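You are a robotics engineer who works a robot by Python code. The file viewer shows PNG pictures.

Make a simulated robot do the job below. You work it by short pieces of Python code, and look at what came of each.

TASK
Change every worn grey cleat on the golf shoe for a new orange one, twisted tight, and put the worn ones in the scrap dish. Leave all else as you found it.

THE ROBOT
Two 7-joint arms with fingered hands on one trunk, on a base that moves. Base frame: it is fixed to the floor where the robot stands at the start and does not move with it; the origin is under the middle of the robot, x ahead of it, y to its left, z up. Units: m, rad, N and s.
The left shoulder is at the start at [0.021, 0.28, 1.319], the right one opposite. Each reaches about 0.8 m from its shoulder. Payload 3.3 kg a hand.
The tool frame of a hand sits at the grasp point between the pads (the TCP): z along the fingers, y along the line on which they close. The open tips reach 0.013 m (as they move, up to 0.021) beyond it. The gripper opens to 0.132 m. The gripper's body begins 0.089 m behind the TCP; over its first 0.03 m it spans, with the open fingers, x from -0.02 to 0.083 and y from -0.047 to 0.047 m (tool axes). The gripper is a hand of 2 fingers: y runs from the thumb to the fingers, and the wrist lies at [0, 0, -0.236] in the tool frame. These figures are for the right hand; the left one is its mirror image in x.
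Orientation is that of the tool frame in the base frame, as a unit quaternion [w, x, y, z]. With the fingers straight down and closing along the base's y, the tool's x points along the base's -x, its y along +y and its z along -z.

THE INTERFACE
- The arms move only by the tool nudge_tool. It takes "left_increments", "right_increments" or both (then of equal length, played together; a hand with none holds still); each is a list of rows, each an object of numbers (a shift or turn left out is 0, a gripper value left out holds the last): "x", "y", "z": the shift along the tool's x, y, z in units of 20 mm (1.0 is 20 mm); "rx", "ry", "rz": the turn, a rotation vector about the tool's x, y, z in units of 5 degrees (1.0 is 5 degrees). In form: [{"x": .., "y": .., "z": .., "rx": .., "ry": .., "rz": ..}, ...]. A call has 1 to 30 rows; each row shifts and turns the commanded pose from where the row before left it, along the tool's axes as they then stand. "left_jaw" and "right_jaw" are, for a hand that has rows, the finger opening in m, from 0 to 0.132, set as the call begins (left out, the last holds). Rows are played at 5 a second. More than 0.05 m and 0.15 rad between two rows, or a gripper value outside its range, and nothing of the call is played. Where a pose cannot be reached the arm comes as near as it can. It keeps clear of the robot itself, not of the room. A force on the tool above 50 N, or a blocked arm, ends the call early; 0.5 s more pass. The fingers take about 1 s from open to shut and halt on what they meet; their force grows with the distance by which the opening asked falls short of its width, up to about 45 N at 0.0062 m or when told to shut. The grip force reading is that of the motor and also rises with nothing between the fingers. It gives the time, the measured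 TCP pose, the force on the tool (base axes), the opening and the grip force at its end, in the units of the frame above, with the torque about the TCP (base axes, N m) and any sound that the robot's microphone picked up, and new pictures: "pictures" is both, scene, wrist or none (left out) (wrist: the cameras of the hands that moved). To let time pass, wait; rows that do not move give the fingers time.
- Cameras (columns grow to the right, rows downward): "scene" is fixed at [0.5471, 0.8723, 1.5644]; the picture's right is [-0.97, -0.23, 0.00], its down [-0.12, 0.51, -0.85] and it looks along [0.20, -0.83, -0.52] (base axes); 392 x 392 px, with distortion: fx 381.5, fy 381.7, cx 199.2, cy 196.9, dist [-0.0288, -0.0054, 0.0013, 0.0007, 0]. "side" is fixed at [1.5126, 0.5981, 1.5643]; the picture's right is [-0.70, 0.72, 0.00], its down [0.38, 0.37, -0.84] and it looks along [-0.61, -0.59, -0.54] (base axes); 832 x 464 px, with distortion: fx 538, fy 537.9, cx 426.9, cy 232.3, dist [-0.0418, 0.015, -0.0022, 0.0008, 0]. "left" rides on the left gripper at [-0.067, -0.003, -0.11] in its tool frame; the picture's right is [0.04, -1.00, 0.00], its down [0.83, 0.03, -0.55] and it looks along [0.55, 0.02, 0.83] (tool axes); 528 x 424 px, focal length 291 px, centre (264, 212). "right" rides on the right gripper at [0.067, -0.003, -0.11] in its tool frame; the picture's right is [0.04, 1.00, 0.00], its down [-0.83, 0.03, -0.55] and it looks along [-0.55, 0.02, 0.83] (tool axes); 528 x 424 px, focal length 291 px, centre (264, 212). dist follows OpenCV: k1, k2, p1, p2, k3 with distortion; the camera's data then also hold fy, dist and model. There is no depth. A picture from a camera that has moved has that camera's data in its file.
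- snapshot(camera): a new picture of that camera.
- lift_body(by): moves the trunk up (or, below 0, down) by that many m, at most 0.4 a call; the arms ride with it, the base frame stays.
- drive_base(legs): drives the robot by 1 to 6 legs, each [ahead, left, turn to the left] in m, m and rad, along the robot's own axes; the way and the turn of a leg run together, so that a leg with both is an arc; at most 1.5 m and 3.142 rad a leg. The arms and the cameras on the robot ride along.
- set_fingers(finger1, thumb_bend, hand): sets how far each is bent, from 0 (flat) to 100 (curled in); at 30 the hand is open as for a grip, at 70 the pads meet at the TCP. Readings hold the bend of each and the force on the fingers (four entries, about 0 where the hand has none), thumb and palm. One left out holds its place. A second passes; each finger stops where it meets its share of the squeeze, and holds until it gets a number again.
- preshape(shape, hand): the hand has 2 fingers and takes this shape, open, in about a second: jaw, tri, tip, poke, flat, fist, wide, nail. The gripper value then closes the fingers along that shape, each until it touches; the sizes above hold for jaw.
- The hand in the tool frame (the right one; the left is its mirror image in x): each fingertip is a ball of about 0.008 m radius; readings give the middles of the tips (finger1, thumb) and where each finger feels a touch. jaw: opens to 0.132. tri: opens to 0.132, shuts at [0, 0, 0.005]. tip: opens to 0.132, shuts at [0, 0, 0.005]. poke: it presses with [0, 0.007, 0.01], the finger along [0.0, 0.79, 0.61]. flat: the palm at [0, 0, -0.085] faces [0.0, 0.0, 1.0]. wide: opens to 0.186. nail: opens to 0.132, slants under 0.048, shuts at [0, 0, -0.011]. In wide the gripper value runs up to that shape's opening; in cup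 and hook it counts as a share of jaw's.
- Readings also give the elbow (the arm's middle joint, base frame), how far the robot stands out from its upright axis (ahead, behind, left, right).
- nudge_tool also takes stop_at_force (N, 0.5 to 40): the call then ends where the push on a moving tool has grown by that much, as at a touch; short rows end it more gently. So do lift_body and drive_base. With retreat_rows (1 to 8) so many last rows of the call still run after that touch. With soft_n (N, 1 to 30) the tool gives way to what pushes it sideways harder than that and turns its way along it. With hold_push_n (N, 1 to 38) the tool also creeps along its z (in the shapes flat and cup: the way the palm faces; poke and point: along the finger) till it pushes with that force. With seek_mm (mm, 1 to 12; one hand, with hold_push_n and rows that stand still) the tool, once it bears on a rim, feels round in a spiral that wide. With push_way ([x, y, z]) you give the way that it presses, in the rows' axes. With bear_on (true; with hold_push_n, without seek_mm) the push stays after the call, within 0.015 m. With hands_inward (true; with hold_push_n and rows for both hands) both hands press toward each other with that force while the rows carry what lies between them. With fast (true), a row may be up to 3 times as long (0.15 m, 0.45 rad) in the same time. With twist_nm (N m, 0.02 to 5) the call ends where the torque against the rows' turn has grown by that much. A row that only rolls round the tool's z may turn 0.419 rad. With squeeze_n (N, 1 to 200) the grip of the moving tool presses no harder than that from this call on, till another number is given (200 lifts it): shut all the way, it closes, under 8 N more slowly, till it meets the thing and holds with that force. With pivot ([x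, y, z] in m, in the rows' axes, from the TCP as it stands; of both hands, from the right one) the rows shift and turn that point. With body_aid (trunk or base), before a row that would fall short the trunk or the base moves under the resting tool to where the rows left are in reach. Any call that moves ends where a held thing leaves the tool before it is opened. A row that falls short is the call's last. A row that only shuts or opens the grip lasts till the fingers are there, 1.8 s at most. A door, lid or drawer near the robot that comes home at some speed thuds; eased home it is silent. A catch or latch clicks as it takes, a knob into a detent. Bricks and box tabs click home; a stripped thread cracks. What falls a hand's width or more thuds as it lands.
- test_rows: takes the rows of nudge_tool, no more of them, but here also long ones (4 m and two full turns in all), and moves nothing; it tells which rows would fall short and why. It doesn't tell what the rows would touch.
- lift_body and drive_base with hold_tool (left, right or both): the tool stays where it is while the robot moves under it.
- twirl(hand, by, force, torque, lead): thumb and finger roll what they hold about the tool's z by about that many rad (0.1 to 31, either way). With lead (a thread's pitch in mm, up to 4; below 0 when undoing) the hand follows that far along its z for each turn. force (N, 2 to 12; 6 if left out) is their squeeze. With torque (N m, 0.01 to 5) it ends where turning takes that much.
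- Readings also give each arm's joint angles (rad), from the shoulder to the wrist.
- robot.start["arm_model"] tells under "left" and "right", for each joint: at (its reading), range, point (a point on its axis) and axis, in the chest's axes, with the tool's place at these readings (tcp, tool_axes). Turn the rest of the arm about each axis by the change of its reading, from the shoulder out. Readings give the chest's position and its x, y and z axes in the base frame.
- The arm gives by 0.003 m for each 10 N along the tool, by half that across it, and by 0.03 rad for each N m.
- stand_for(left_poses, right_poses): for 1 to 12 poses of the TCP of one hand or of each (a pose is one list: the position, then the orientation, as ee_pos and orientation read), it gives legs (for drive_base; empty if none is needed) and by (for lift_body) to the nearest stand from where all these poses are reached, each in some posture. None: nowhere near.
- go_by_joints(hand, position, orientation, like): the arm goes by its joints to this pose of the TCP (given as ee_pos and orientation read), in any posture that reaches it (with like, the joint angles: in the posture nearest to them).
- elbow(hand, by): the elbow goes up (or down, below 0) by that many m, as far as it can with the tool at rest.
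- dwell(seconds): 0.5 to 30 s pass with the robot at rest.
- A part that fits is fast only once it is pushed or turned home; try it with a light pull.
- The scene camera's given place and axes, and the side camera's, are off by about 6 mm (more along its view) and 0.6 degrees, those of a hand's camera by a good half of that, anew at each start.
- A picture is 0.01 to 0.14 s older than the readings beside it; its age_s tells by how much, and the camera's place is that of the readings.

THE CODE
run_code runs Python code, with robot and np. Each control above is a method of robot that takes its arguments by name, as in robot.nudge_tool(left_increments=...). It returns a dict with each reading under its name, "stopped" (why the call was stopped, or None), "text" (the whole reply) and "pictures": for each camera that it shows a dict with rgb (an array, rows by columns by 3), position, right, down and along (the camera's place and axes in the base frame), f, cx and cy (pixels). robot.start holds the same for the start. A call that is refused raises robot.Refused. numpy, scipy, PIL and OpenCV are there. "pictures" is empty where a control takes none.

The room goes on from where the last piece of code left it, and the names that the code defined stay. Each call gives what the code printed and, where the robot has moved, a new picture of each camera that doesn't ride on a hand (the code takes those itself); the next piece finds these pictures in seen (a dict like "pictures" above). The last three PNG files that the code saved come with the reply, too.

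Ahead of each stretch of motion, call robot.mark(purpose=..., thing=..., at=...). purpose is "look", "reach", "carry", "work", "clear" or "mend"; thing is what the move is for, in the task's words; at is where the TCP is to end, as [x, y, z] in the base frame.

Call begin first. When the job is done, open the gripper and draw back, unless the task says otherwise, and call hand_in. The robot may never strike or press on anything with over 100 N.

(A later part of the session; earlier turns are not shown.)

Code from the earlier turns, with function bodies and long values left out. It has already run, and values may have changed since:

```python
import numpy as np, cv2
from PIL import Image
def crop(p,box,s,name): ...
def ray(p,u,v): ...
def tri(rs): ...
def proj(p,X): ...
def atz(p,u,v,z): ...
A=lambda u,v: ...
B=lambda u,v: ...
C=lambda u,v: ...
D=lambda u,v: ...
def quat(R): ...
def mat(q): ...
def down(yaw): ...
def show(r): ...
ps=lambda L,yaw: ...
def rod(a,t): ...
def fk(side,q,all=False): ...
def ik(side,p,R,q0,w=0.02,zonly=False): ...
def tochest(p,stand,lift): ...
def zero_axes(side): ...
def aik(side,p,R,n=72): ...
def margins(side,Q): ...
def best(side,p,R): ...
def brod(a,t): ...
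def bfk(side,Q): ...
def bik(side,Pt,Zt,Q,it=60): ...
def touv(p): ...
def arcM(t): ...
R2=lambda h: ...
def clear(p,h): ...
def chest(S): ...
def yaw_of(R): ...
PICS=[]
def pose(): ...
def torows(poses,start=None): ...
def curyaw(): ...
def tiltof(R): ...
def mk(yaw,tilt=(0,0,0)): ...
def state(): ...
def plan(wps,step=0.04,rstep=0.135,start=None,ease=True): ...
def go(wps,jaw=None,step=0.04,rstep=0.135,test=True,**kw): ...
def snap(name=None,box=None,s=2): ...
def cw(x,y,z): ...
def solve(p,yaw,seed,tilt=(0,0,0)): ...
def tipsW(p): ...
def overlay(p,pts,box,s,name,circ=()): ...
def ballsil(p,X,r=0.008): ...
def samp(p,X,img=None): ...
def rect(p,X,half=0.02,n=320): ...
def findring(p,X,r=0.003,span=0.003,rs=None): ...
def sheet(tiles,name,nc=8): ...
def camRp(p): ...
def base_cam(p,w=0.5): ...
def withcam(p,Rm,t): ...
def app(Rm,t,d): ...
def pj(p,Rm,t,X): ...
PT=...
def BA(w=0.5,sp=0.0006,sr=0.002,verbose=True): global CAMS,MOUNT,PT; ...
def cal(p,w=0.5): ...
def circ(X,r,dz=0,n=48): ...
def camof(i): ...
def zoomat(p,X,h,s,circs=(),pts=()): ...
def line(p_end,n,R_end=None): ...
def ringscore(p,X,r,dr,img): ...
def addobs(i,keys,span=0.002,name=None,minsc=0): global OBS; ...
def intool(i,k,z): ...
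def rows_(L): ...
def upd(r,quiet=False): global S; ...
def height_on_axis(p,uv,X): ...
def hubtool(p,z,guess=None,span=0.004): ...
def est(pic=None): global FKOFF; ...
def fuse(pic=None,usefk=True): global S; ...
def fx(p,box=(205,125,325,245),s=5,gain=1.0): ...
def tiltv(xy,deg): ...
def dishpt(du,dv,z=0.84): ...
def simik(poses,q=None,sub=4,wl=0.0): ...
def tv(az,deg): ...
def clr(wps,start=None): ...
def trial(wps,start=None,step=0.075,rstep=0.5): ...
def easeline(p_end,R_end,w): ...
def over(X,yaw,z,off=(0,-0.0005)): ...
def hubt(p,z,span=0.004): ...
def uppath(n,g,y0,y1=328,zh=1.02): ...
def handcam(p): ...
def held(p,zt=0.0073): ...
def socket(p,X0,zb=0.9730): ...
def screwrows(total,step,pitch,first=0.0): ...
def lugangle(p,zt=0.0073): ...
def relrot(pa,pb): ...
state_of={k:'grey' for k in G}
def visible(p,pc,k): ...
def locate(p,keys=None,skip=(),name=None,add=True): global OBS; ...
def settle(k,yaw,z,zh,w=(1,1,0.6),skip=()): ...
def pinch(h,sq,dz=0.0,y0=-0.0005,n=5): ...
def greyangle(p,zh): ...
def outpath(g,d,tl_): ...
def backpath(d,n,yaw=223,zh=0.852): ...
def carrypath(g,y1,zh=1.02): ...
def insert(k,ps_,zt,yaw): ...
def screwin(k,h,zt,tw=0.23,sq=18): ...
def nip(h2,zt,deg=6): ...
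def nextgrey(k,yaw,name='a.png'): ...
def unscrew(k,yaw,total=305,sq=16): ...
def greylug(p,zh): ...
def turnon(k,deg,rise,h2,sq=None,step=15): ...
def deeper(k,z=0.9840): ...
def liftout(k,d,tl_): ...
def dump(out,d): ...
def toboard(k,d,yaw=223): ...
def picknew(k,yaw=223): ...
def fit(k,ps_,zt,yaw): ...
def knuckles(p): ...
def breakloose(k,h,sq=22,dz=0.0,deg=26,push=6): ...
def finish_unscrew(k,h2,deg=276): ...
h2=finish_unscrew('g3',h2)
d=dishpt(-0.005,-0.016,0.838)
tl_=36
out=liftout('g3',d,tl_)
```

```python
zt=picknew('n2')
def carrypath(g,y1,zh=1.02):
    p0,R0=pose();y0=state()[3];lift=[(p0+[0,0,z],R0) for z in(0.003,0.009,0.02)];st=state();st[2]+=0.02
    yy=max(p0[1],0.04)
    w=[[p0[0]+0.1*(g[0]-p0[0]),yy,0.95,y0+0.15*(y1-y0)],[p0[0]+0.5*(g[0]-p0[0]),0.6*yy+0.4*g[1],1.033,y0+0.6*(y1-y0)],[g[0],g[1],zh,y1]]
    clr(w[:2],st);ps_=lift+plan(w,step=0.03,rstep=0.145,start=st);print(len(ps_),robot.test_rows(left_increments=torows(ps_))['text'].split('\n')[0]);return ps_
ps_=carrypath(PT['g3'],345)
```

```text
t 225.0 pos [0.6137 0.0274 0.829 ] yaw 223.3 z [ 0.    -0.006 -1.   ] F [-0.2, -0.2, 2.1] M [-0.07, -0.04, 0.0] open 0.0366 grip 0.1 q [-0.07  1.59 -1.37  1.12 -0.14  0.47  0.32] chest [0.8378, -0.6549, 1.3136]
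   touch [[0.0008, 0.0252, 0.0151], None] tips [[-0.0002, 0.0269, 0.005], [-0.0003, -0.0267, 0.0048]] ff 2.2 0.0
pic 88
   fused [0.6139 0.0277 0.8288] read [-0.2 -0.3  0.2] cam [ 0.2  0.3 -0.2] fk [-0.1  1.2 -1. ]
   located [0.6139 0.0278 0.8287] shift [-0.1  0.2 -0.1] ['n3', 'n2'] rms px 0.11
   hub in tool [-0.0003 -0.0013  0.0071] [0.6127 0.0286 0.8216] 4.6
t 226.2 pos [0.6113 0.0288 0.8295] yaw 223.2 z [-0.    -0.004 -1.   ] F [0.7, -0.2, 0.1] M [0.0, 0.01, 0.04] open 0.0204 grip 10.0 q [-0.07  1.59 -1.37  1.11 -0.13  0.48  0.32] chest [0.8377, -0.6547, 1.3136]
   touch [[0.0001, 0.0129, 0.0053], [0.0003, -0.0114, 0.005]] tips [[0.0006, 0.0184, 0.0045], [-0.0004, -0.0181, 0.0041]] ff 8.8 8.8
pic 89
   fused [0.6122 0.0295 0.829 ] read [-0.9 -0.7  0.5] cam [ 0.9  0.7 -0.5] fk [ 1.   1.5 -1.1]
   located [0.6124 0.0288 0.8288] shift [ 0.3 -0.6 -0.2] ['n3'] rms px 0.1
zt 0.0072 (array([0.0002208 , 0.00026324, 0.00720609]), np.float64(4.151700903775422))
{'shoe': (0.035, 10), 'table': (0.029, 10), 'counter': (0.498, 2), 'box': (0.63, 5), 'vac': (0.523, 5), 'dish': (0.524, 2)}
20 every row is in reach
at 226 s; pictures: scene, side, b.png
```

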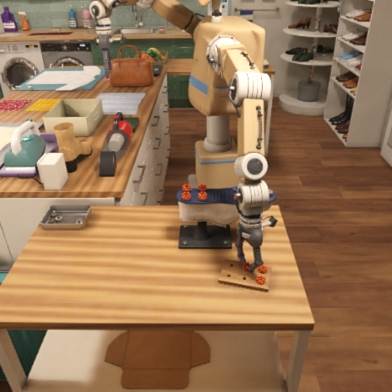

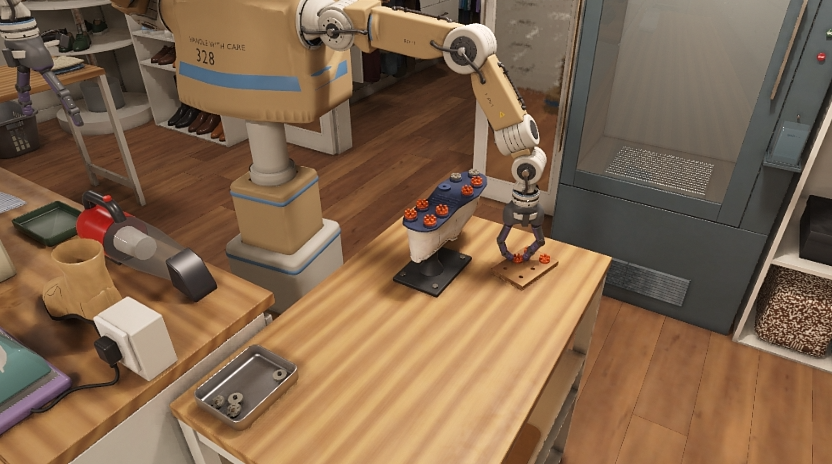

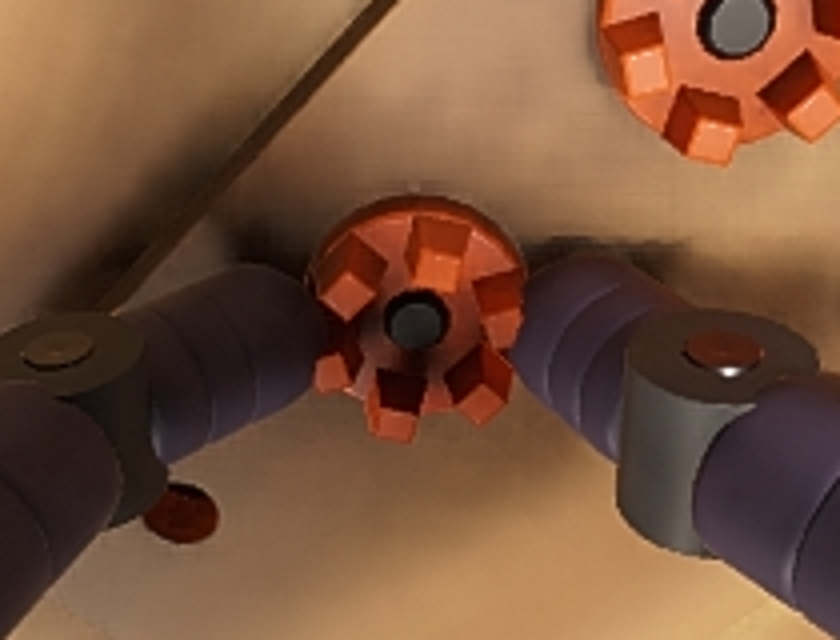

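```python
h2=fit('g3',ps_,zt,345)
```

```text
t 230.6 pos [ 0.6773 -0.1541  1.019 ] yaw 345.1 z [-0.002  0.002 -1.   ] F [-0.4, -0.1, 0.5] M [0.01, 0.0, -0.01] open 0.0204 grip 9.9 q [ 0.54  2.43 -1.46  2.41 -0.6   0.05  2.57] chest [0.8374, -0.6567, 1.3136]
   touch [[-0.0001, 0.0131, 0.0061], [0.0003, -0.0117, 0.0053]] tips [[0.0006, 0.0184, 0.0045], [-0.0007, -0.0168, 0.0032]] ff 9.1 9.0
pic 90
   fused [ 0.677  -0.1536  1.0193] read [ 0.3 -0.5 -0.3] cam [-0.3 -0.3  0.4] fk [-0.1  0.8 -0.1]
   located [ 0.6769 -0.1535  1.0194] shift [-0.1  0.1  0.1] ['g6', 'g5'] rms px 0.05
   held [0.0006 0.0004 0.0072] 8.9 socket [ 0.6762 -0.1538  0.973 ] map [ 0.6767 -0.1533  0.9793] 10.2
t 233.9 pos [ 0.6762 -0.1539  0.988 ] yaw 344.9 z [ 0.  0. -1.] F [0.7, 0.7, 1.9] M [0.01, -0.02, 0.0] open 0.0205 grip 10.1 q [ 0.56  2.32 -1.56  2.37 -0.56 -0.04  2.54] chest [0.8375, -0.6567, 1.3137]
   touch [[0.0004, 0.013, 0.006], [0.0003, -0.0114, 0.0046]] tips [[0.0006, 0.0184, 0.0045], [-0.0007, -0.0168, 0.0032]] ff 9.8 9.9
   > stopped in row 13 (left hand): the force on the tool changed by as much as was asked; the commanded pose now lies on the row's line, as far along as the tool got
pic 91
   fused [ 0.6758 -0.1537  0.9877] read [ 0.4 -0.2  0.3] cam [-0.1 -0.6 -0. ] fk [-0.4  0.8 -0.3]
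   located [ 0.6758 -0.1537  0.9877] shift [ 0.  0. -0.] ['g5'] rms px 0.01
   held [0.0003 0.0005 0.0072] hub at [ 0.6757 -0.1531  0.9805] lug 31.1
t 238.0 pos [ 0.6773 -0.1544  0.9862] yaw 66.6 z [ 0.001 -0.004 -1.   ] F [1.3, -1.0, 0.5] M [0.02, 0.01, 0.29] open 0.02 grip 20.3 q [ 0.46  2.31 -1.54  2.37 -0.47 -0.04 -2.31] chest [0.8366, -0.6563, 1.3119]
   touch [[-0.0007, 0.0129, 0.0047], [0.0006, -0.0125, 0.006]] tips [[0.0006, 0.0184, 0.0045], [-0.0007, -0.0168, 0.0032]] ff 19.1 20.1
   > stopped in row 18 (left hand): the torque grew by the amount asked; the commanded pose is now the measured one
pic 92
   fused [ 0.6771 -0.1532  0.9853] read [ 0.2 -1.2  0.9] cam [ 0.8 -0.6 -0.3] fk [-1.1  1.8 -0.6]
   located [ 0.6771 -0.1532  0.9857] shift [0.  0.  0.4] ['g6', 'g4'] rms px 0.39
   held [0.0001 0.0005 0.0072] hub at [ 0.6766 -0.1531  0.9785] hand turned 278.4 cleat turned 269.2 lug 2.0
at 238 s; pictures: scene, side, b.png, a.png
```

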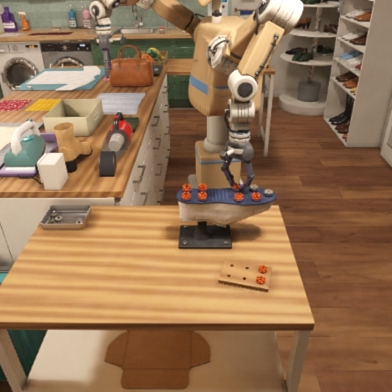

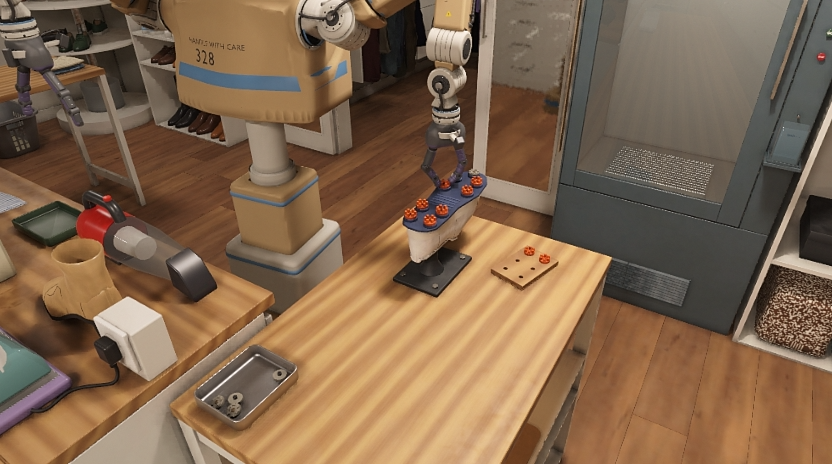

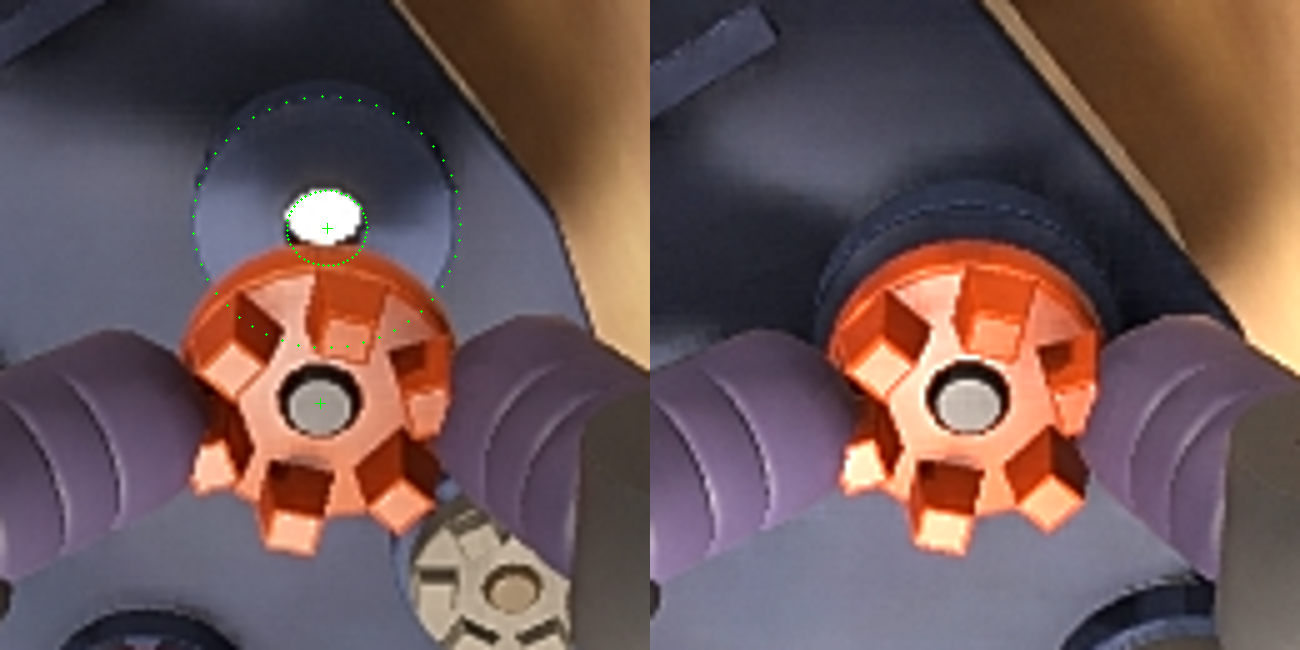

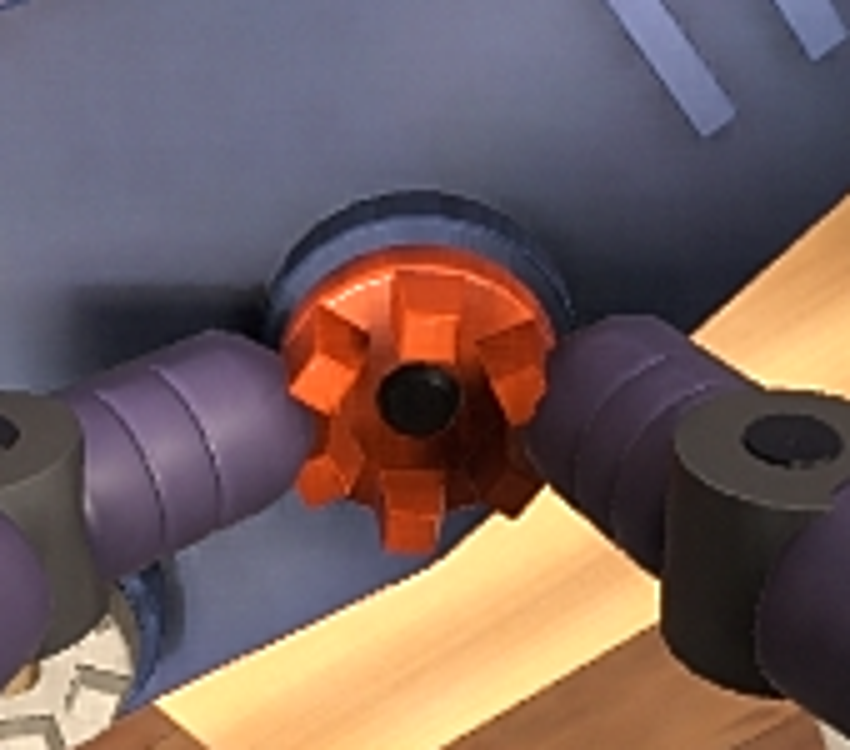

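```python
state_of['g3']='new';ZG=0.9840
if nextgrey('g5',47):
    h,p=settle('g5',47,ZG,0.9792)
    Image.fromarray(fx(p,(160,110,370,270),5,1.3)).save('a.png')
```

```text
t 238.9 pos [ 0.6772 -0.1544  0.9862] yaw 66.1 z [ 0.003 -0.005 -1.   ] F [0.1, 0.0, 0.3] M [0.01, 0.01, 0.0] open 0.0361 grip 0.0 q [ 0.46  2.31 -1.54  2.37 -0.47 -0.04 -2.32] chest [0.8365, -0.6563, 1.3119]
5 every row is in reach
t 240.4 pos [ 0.6252 -0.163   0.9954] yaw 47.3 z [ 0.002  0.001 -1.   ] F [0.8, -0.1, -0.4] M [0.0, 0.04, 0.01] open 0.0361 grip 0.1 q [ 0.53  2.43 -1.76  2.34 -0.4   0.02 -2.86] chest [0.8363, -0.6562, 1.3119]
pic 93
   fused [ 0.6247 -0.1614  0.9949] read [ 0.5 -1.6  0.5] cam [0.  0.3 0.3] fk [-0.6  1.3 -0.9]
   located [ 0.6254 -0.1614  0.9951] shift [0.7 0.  0.2] ['g5', 'g3', 'o3'] rms px 0.37
    (array([ 0.00090978, -0.00103282,  0.01571815]), array([ 0.62557987, -0.16275687,  0.97940019]), np.float64(2.9758395596091787))
t 241.4 pos [ 0.6239 -0.1637  0.9844] yaw 46.9 z [ 0.  0. -1.] F [0.0, 0.1, 0.0] M [0.0, 0.02, -0.01] open 0.0361 grip 0.0 q [ 0.55  2.39 -1.79  2.32 -0.38 -0.01 -2.87] chest [0.8362, -0.6565, 1.3119]
pic 94
   fused [ 0.6244 -0.1626  0.9832] read [-0.5 -1.1  1.2] cam [ 0.7 -0.2 -0.1] fk [-0.2  1.3 -1.1]
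   located [ 0.6246 -0.1627  0.9836] shift [ 0.2 -0.1  0.3] ['g3', 'o3'] rms px 0.47
   hub in tool [-0.0006 -0.0007  0.0044] [ 0.6255 -0.1627  0.9792] 2.3
at 241 s; pictures: scene, side, b.png, a.png
```

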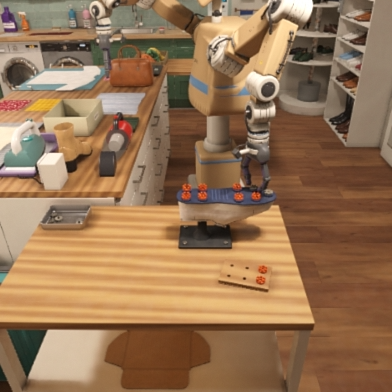

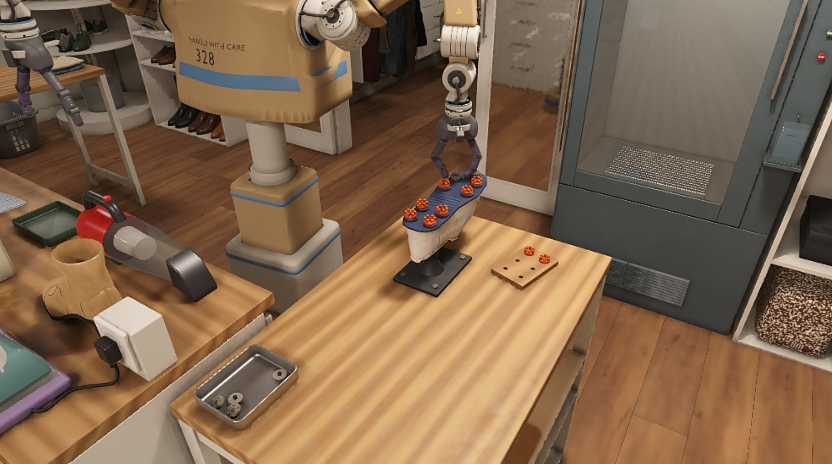

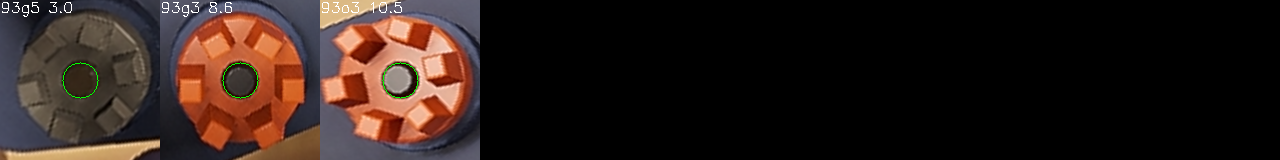

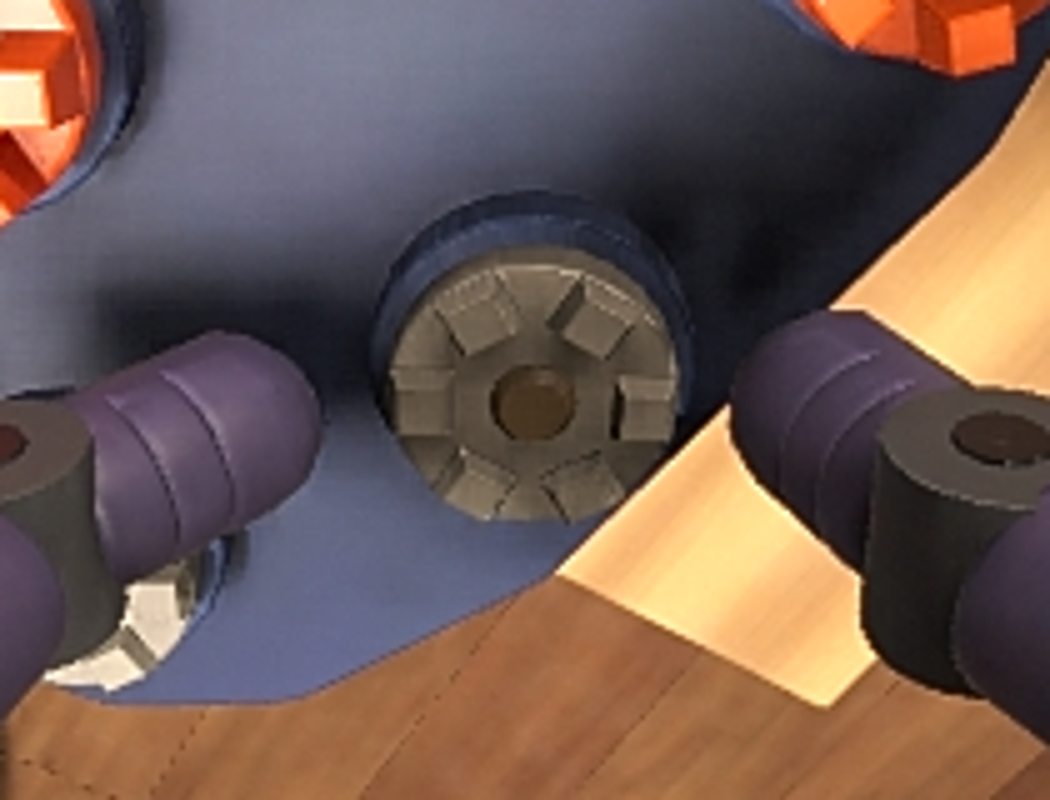

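```python
print(pose()[0]); robot.mark(purpose='reach',thing='worn grey cleat: pinch it',at=[float(PT['g5'][0]),float(PT['g5'][1]),0.9836])
h2=breakloose('g5',h,dz=0.0)
```

```text
[ 0.62459202 -0.16268683  0.98355528]
t 243.5 pos [ 0.6264 -0.1628  0.9863] yaw 47.0 z [ 0.003 -0.001 -1.   ] F [3.0, -1.1, 2.1] M [-0.02, -0.02, 0.05] open 0.0211 grip 21.6 q [ 0.55  2.39 -1.79  2.32 -0.39 -0.   -2.87] chest [0.8368, -0.6568, 1.3119]
   touch [[0.0, 0.0119, 0.0059], [-0.0001, -0.0125, 0.0056]] tips [[-0.0006, 0.0169, 0.0044], [-0.0003, -0.0171, 0.0039]] ff 16.3 19.0
pic 95
   fused [ 0.6256 -0.1623  0.9847] read [ 0.8 -0.5  1.6] cam [ 0.5 -0.7 -0.2] fk [-1.3  1.3 -1.4]
   hub [ 0.0006 -0.0001  0.0056]
t 245.3 pos [ 0.6261 -0.1632  0.9867] yaw 72.8 z [-0.006 -0.005 -1.   ] F [2.7, -1.1, 7.6] M [0.03, 0.02, -0.13] open 0.0215 grip 22.3 q [ 0.55  2.39 -1.78  2.32 -0.4  -0.01 -2.41] chest [0.837, -0.6559, 1.3124]
   touch [[0.0001, 0.0121, 0.0064], [0.0006, -0.0121, 0.0061]] tips [[-0.0006, 0.0156, 0.0039], [0.0001, -0.0159, 0.0042]] ff 18.5 20.4
pic 96
   fused [ 0.6255 -0.162   0.985 ] read [ 0.6 -1.2  1.7] cam [ 0.3 -0.7 -0.7] fk [-0.9  1.9 -1. ]
   hub [-0.0006  0.0001  0.0057]
at 245 s; pictures: scene, side, a.png, b.png
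```

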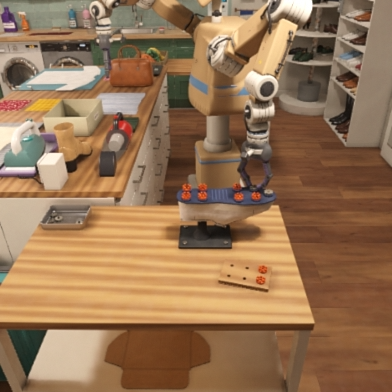

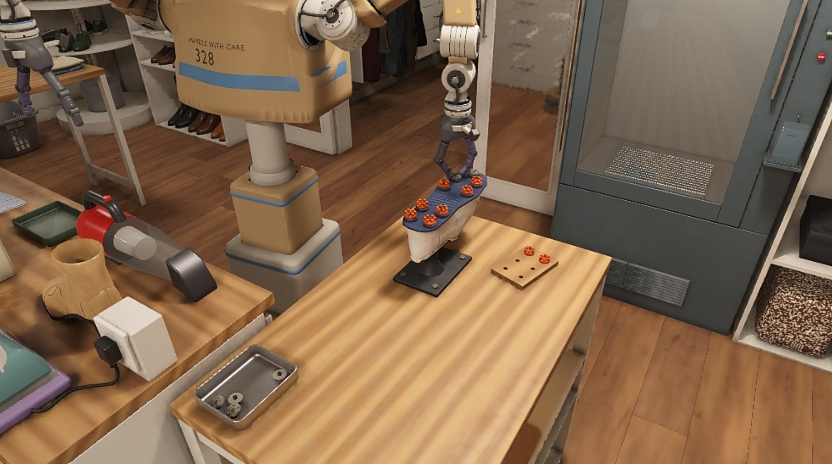

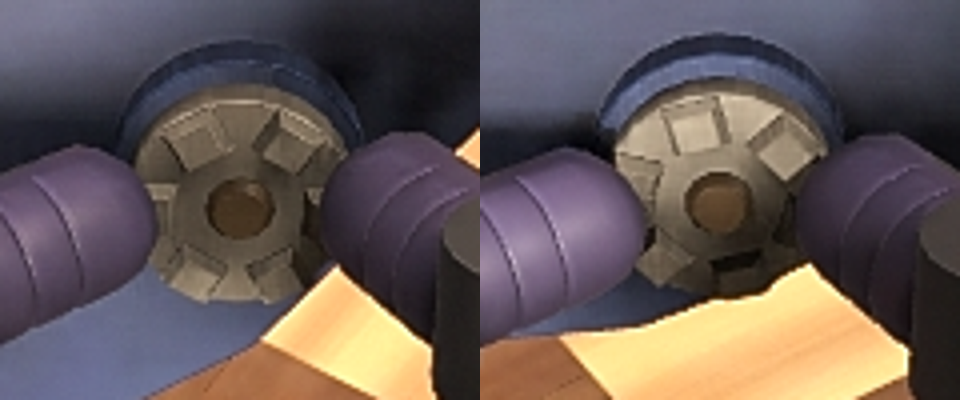

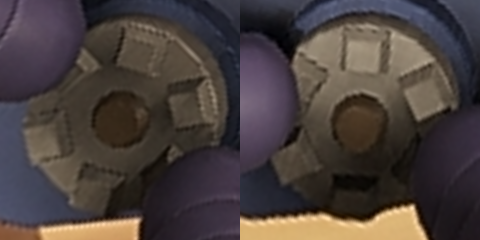

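```python
p=PICS[-1];_,t0=greylug(p,0.9793);a0=fx(p,(205,140,325,240),4,1.3)
g=PT['g5'];robot.mark(purpose='work',thing='worn grey cleat: unscrew it',at=[float(g[0]),float(g[1]),0.9855])
upd(robot.nudge_tool(left_increments=screwrows(-20,4,0.0),pivot=[0.0,float(h2[1]),0],hold_push_n=6))
fuse();p=PICS[-1];h2,t1=greylug(p,0.9793);print('   hub',h2.round(4))
Image.fromarray(np.hstack([a0,fx(p,(205,140,325,240),4,1.3)])).save('a.png');Image.fromarray(np.hstack([t0,t1])).save('b.png')
```

```text
t 246.8 pos [ 0.6246 -0.1638  0.9851] yaw 92.8 z [ 0. -0. -1.] F [1.5, 0.0, 6.5] M [0.03, 0.02, -0.02] open 0.0215 grip 15.9 q [ 0.56  2.4  -1.79  2.32 -0.4  -0.   -2.07] chest [0.8368, -0.6559, 1.3124]
   touch [[0.0005, 0.0111, 0.0064], [-0.0005, -0.0122, 0.0069]] tips [[-0.0006, 0.0156, 0.0039], [-0.0006, -0.017, 0.0035]] ff 13.5 15.2
pic 97
   fused [ 0.6247 -0.1623  0.985 ] read [-0.1 -1.5  0.1] cam [ 0.6 -0.4  0.6] fk [-0.6  1.9 -0.7]
   hub [-0.0002 -0.0003  0.0057]
at 247 s; pictures: scene, side, a.png, b.png
```

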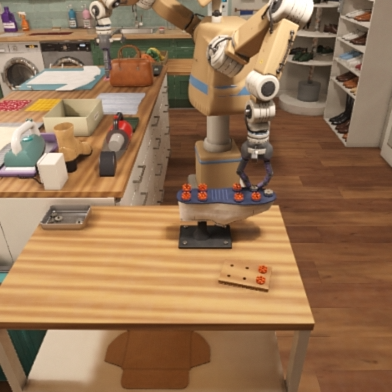

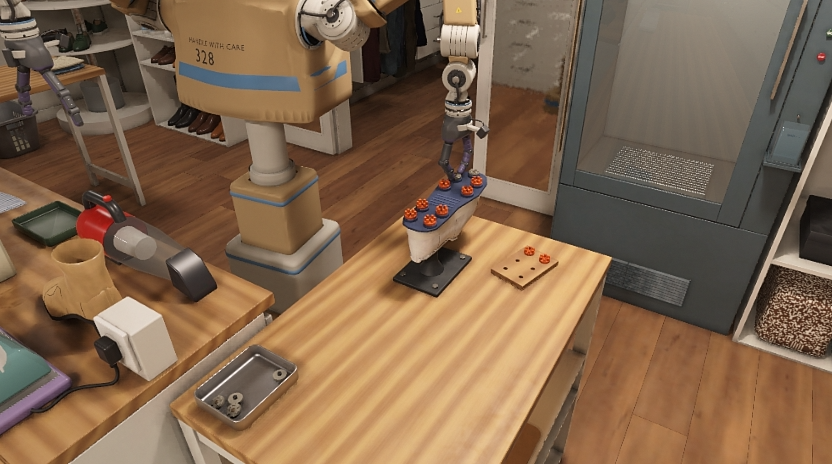

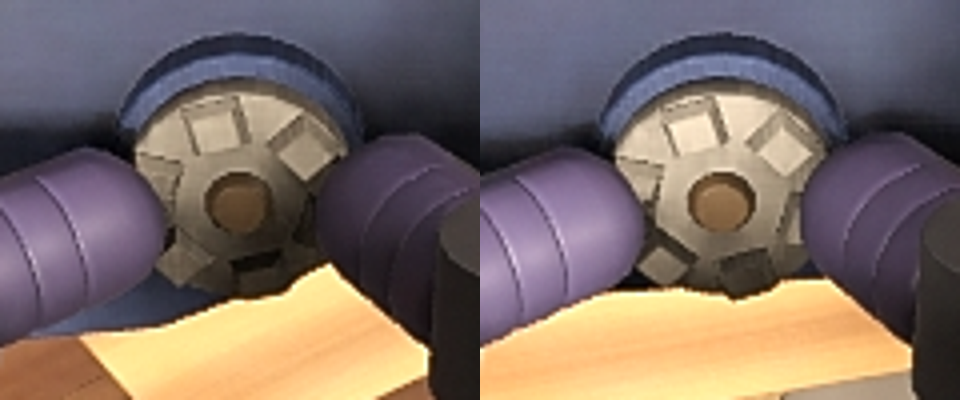

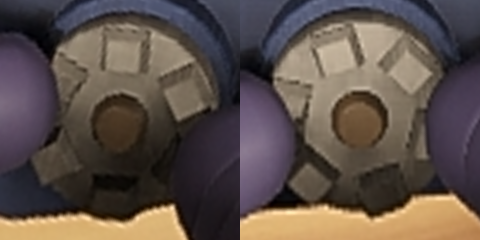

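```python
h2=finish_unscrew('g5',h2,deg=264)
```

```text
t 250.1 pos [ 0.6251 -0.1621  0.9882] yaw 356.7 z [-0.002  0.    -1.   ] F [0.9, -0.6, 5.0] M [-0.03, 0.0, -0.03] open 0.0212 grip 8.4 q [ 0.7   2.43 -1.77  2.33 -0.56 -0.    2.53] chest [0.8368, -0.6586, 1.3134]
   touch [[-0.0008, 0.0117, 0.0057], [0.0004, -0.0107, 0.0066]] tips [[0.0, 0.017, 0.0033], [-0.0006, -0.017, 0.0035]] ff 7.3 7.9
pic 98
   fused [ 0.6248 -0.1629  0.9881] read [0.3 0.8 0.1] cam [ 0.5 -0.2 -0.1] fk [-0.8 -0.6  0. ]
   hub [0.0005 0.0003 0.0071] hub height 0.983
at 250 s; pictures: scene, side, a.png
```

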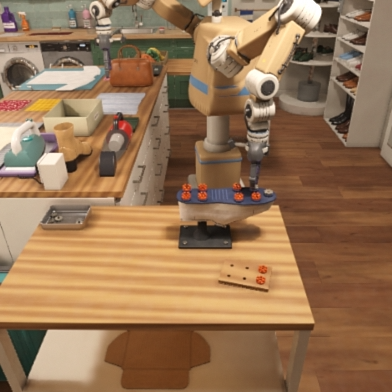

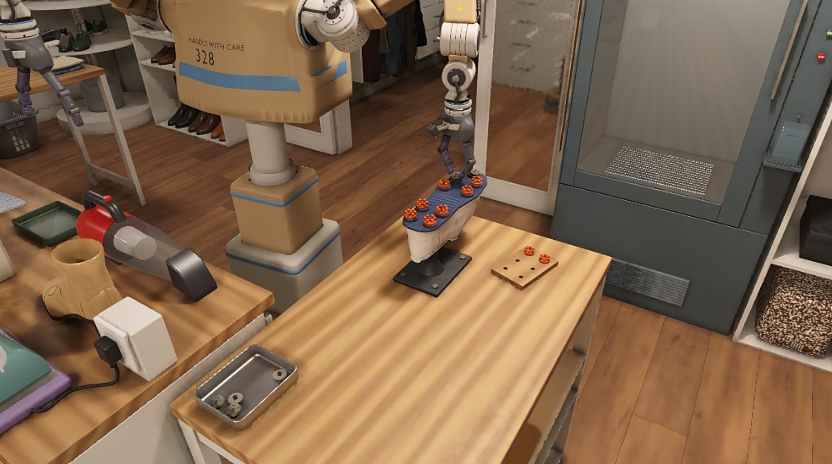

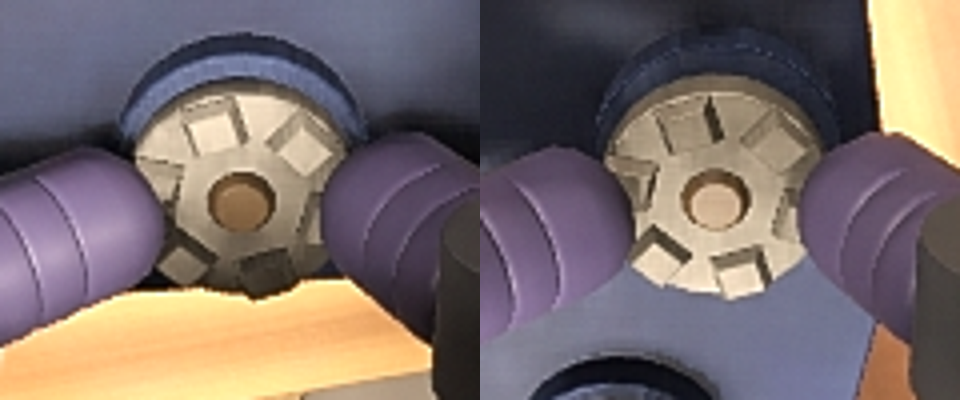

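```python
deeper('g5',z=0.9840)
```

```text
t 251.6 pos [ 0.625  -0.162   0.9878] yaw 356.7 z [ 0.  0. -1.] F [-0.3, 0.0, -0.3] M [-0.02, 0.0, -0.03] open 0.0323 grip 0.1 q [ 0.7   2.43 -1.78  2.33 -0.56 -0.    2.53] chest [0.8362, -0.6571, 1.3125]
pic 99
   fused [ 0.6249 -0.1624  0.9872] read [0.1 0.4 0.6] cam [ 1.1 -0.2 -0.2] fk [-1.1 -0.2 -0.4]
   located [ 0.6252 -0.1627  0.9875] shift [ 0.3 -0.3  0.4] ['g6', 'g3', 'g4'] rms px 0.16
   hub [0.0001 0.0002 0.0061] height [9.82e-01 4.00e-04]
t 252.7 pos [ 0.6266 -0.1614  0.9825] yaw 356.7 z [ 0.  0. -1.] F [-0.3, 0.7, 0.0] M [0.0, 0.02, 0.04] open 0.023 grip 9.9 q [ 0.71  2.41 -1.79  2.32 -0.55 -0.02  2.53] chest [0.8361, -0.6569, 1.3125]
   touch [[0.0001, 0.0103, 0.0047], [-0.0003, -0.0137, 0.0039]] tips [[0.0, 0.0171, 0.004], [-0.0008, -0.0198, 0.0041]] ff 8.2 8.1
pic 100
   fused [ 0.6257 -0.1615  0.9818] read [0.9 0.1 0.7] cam [ 0.6 -0.9 -0.7] fk [-1.5  0.8 -0. ]
   located [ 0.6259 -0.1615  0.9822] shift [0.2 0.  0.4] ['g6', 'g3', 'g4'] rms px 0.13
at 253 s; pictures: scene, side, b.png
```

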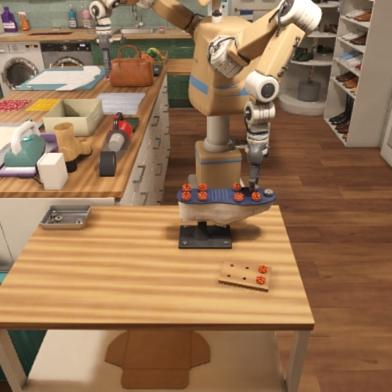

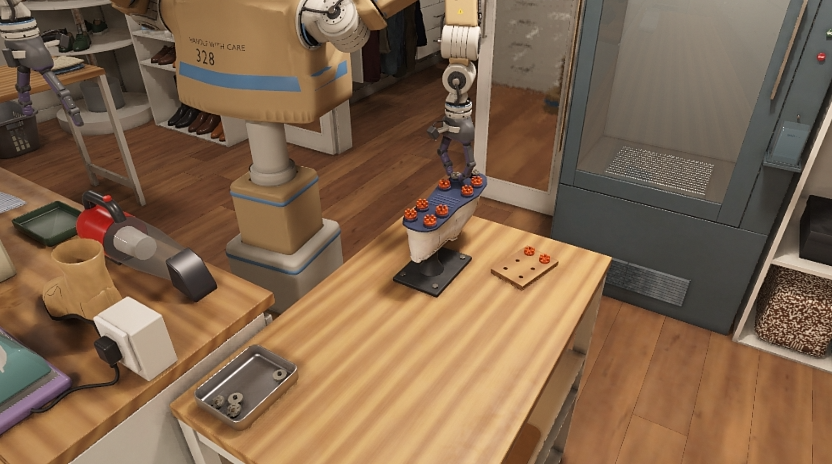

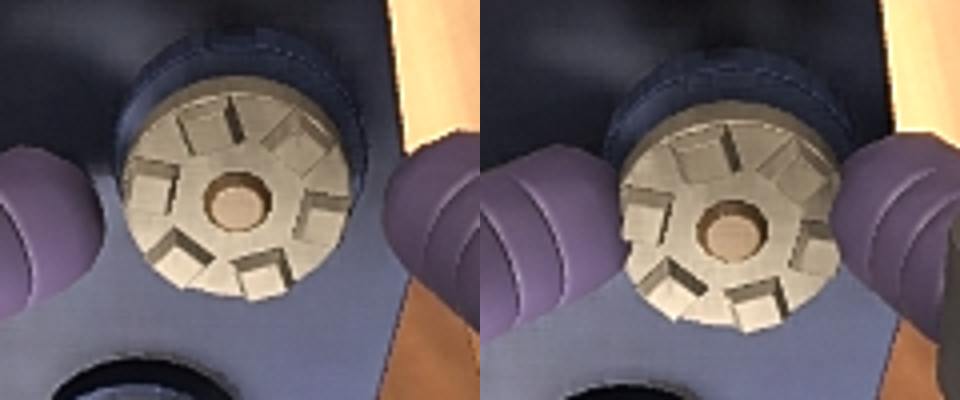

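```python
crop(PICS[-2],(0,0,528,424),2,'a.png'); print(PT)
```

```text
{'g6': array([ 0.57928404, -0.14464438,  0.97926749]), 'g5': array([ 0.62545281, -0.16288069,  0.97940019]), 'g3': array([ 0.67673331, -0.15329191,  0.97932522]), 'g4': array([ 0.66314525, -0.09455975,  0.97919297]), 'g2': array([ 0.76970241, -0.07556399,  0.97916627]), 'g1': array([ 0.82832129, -0.11249526,  0.97902804]), 'n3': array([0.56760293, 0.03032699, 0.82162458]), 'n6': array([0.56927663, 0.07523161, 0.82160015]), 'n2': array([0.61263972, 0.02860789, 0.82166107]), 'n5': array([0.61437199, 0.0736351 , 0.82161369]), 'n1': array([0.6576844 , 0.02672359, 0.82148822]), 'n4': array([0.65938546, 0.0719221 , 0.82159034]), 'o1': array([ 0.81763447, -0.06559341,  0.97907886]), 'o2': array([ 0.78082564, -0.12415328,  0.97966017]), 'o3': array([ 0.61375618, -0.10804939,  0.97943273])}
at 253 s; pictures: a.png
```

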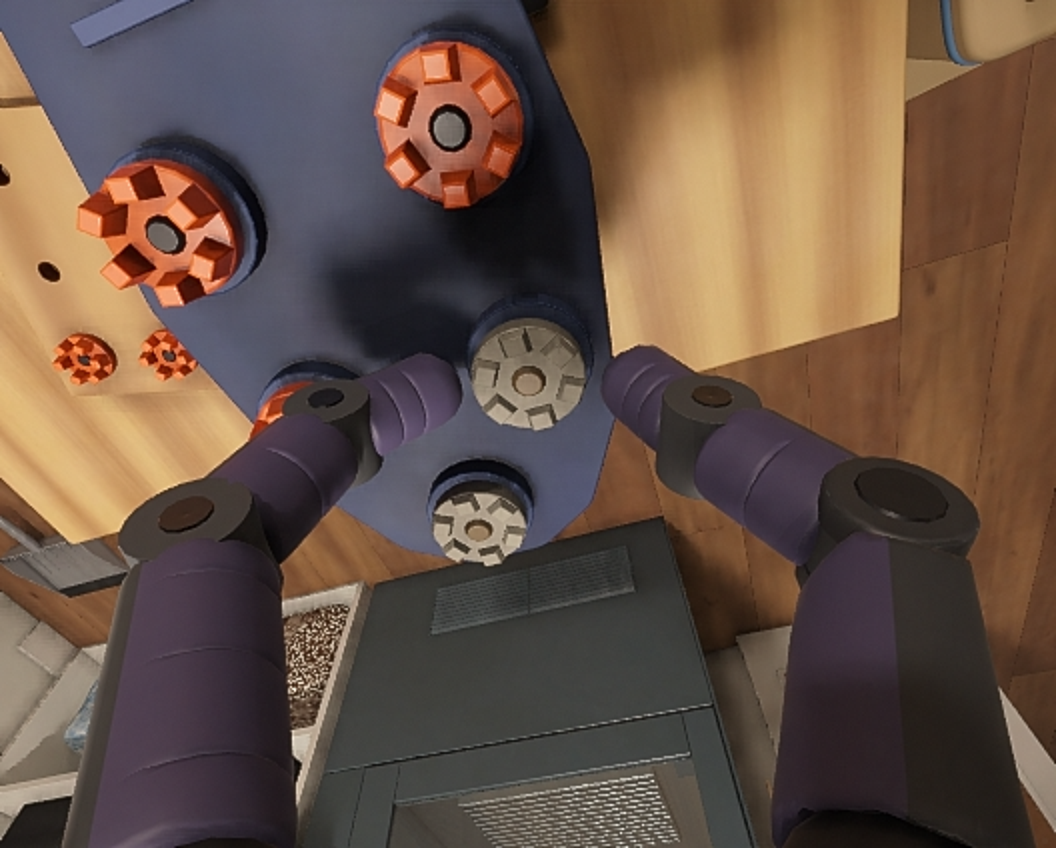

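```python
d=dishpt(-0.04,-0.016,0.838); tl_=30; print(d); out=liftout('g5',d,tl_)
```

```text
[np.float64(1.2284536413775309), np.float64(-0.11690623887698029), 0.838]
t 255.0 pos [ 0.6259 -0.1645  1.0207] yaw 356.7 z [ 0.  0. -1.] F [1.1, 0.5, -0.2] M [-0.05, -0.02, 0.0] open 0.0229 grip 10.0 q [ 0.65  2.54 -1.67  2.37 -0.58  0.09  2.55] chest [0.8362, -0.6571, 1.3125]
   touch [[-0.0005, 0.0121, 0.0046], [0.0007, -0.0138, 0.0044]] tips [[0.0, 0.0171, 0.004], [-0.0008, -0.0198, 0.0041]] ff 8.8 8.9
pic 101
   fused [ 0.6259 -0.1634  1.0207] read [-0.  -1.1  0. ] cam [0.9 0.1 0.4] fk [-0.9  1.  -0.4]
{'shoe': (0.012, 10), 'table': (0.013, 10), 'counter': (0.029, 2), 'box': (0.062, 2), 'vac': (0.116, 2), 'dish': (-0.012, 10)}
18 every row is in reach
23
at 255 s; pictures: scene, side, a.png
```

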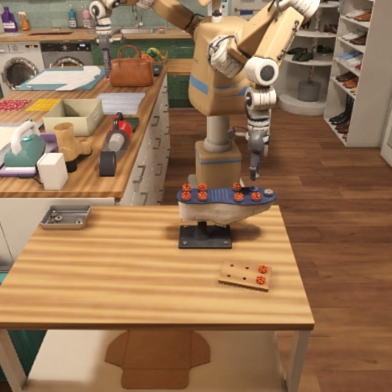

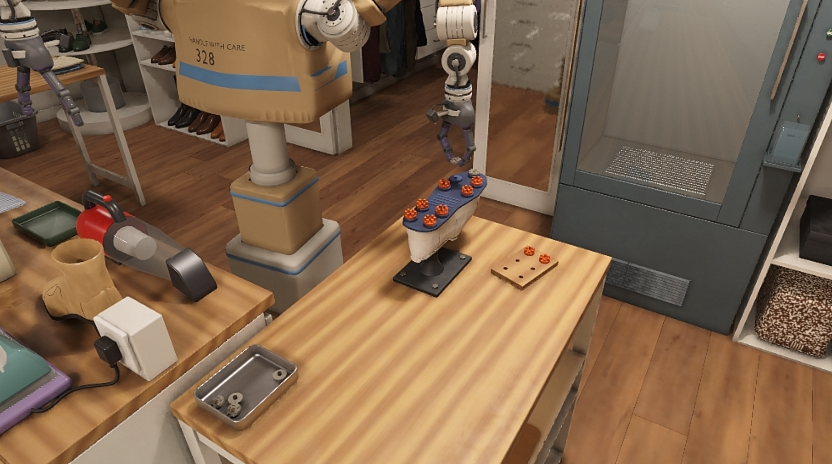

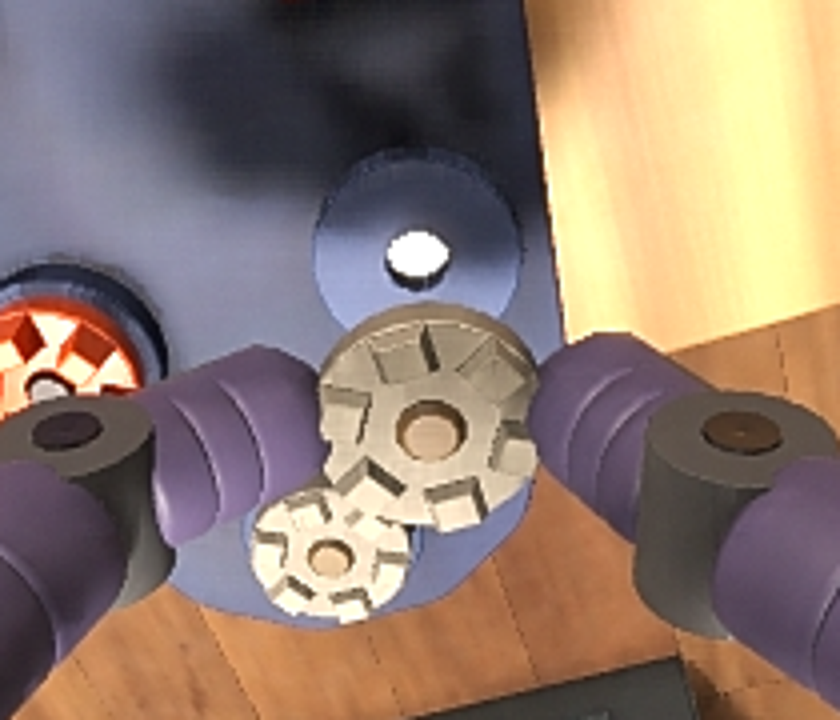

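```python
state_of['g5']='empty'
if dump(out,d): print(toboard('n3',d))
```

```text
t 260.2 pos [ 1.2273 -0.1134  0.8356] yaw 210.1 z [ 0.427  0.257 -0.867] F [1.1, -0.2, 0.7] M [-0.01, -0.03, -0.01] open 0.0228 grip 9.8 q [ 0.85  0.58 -1.02  1.   -0.68 -0.63 -0.02] chest [0.8396, -0.6569, 1.3124]
   touch [[-0.0003, 0.013, 0.0046], [0.0004, -0.0131, 0.0037]] tips [[0.0, 0.0171, 0.004], [-0.0004, -0.018, 0.0044]] ff 8.5 8.5
t 261.6 pos [ 1.2272 -0.1133  0.8354] yaw 210.2 z [ 0.427  0.256 -0.867] F [-0.4, -0.6, -0.1] M [-0.01, -0.03, 0.01] open 0.038 grip 0.0 q [ 0.85  0.58 -1.02  1.01 -0.67 -0.63 -0.02] chest [0.8399, -0.6569, 1.3124]
pic 102
{'shoe': (0.017, 5), 'table': (0.002, 10), 'counter': (0.035, 2), 'box': (0.069, 2), 'vac': (0.121, 6), 'dish': (-0.009, 10)}
11 every row is in reach
t 266.8 pos [0.5687 0.0326 0.8503] yaw 222.7 z [ 0.001 -0.002 -1.   ] F [-0.6, 0.8, -0.5] M [0.04, 0.02, -0.02] open 0.038 grip 0.1 q [-0.31  1.62 -1.41  1.06  0.19  0.56  0.48] chest [0.8375, -0.6566, 1.3129]
pic 103
   fused [0.5689 0.0325 0.8501] read [-0.2  0.1  0.2] cam [ 0.2 -0.1 -0.2] fk [1.3 0.2 0.4]
   located [0.5691 0.0324 0.8502] shift [ 0.2 -0.   0.1] ['n3'] rms px 0.06
    (array([-0.00256271,  0.00041983,  0.02853843]), array([0.56755533, 0.03033352, 0.82162458]), np.float64(5.072329498789404))
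True
at 267 s; pictures: scene, side, c.png, a.png
```

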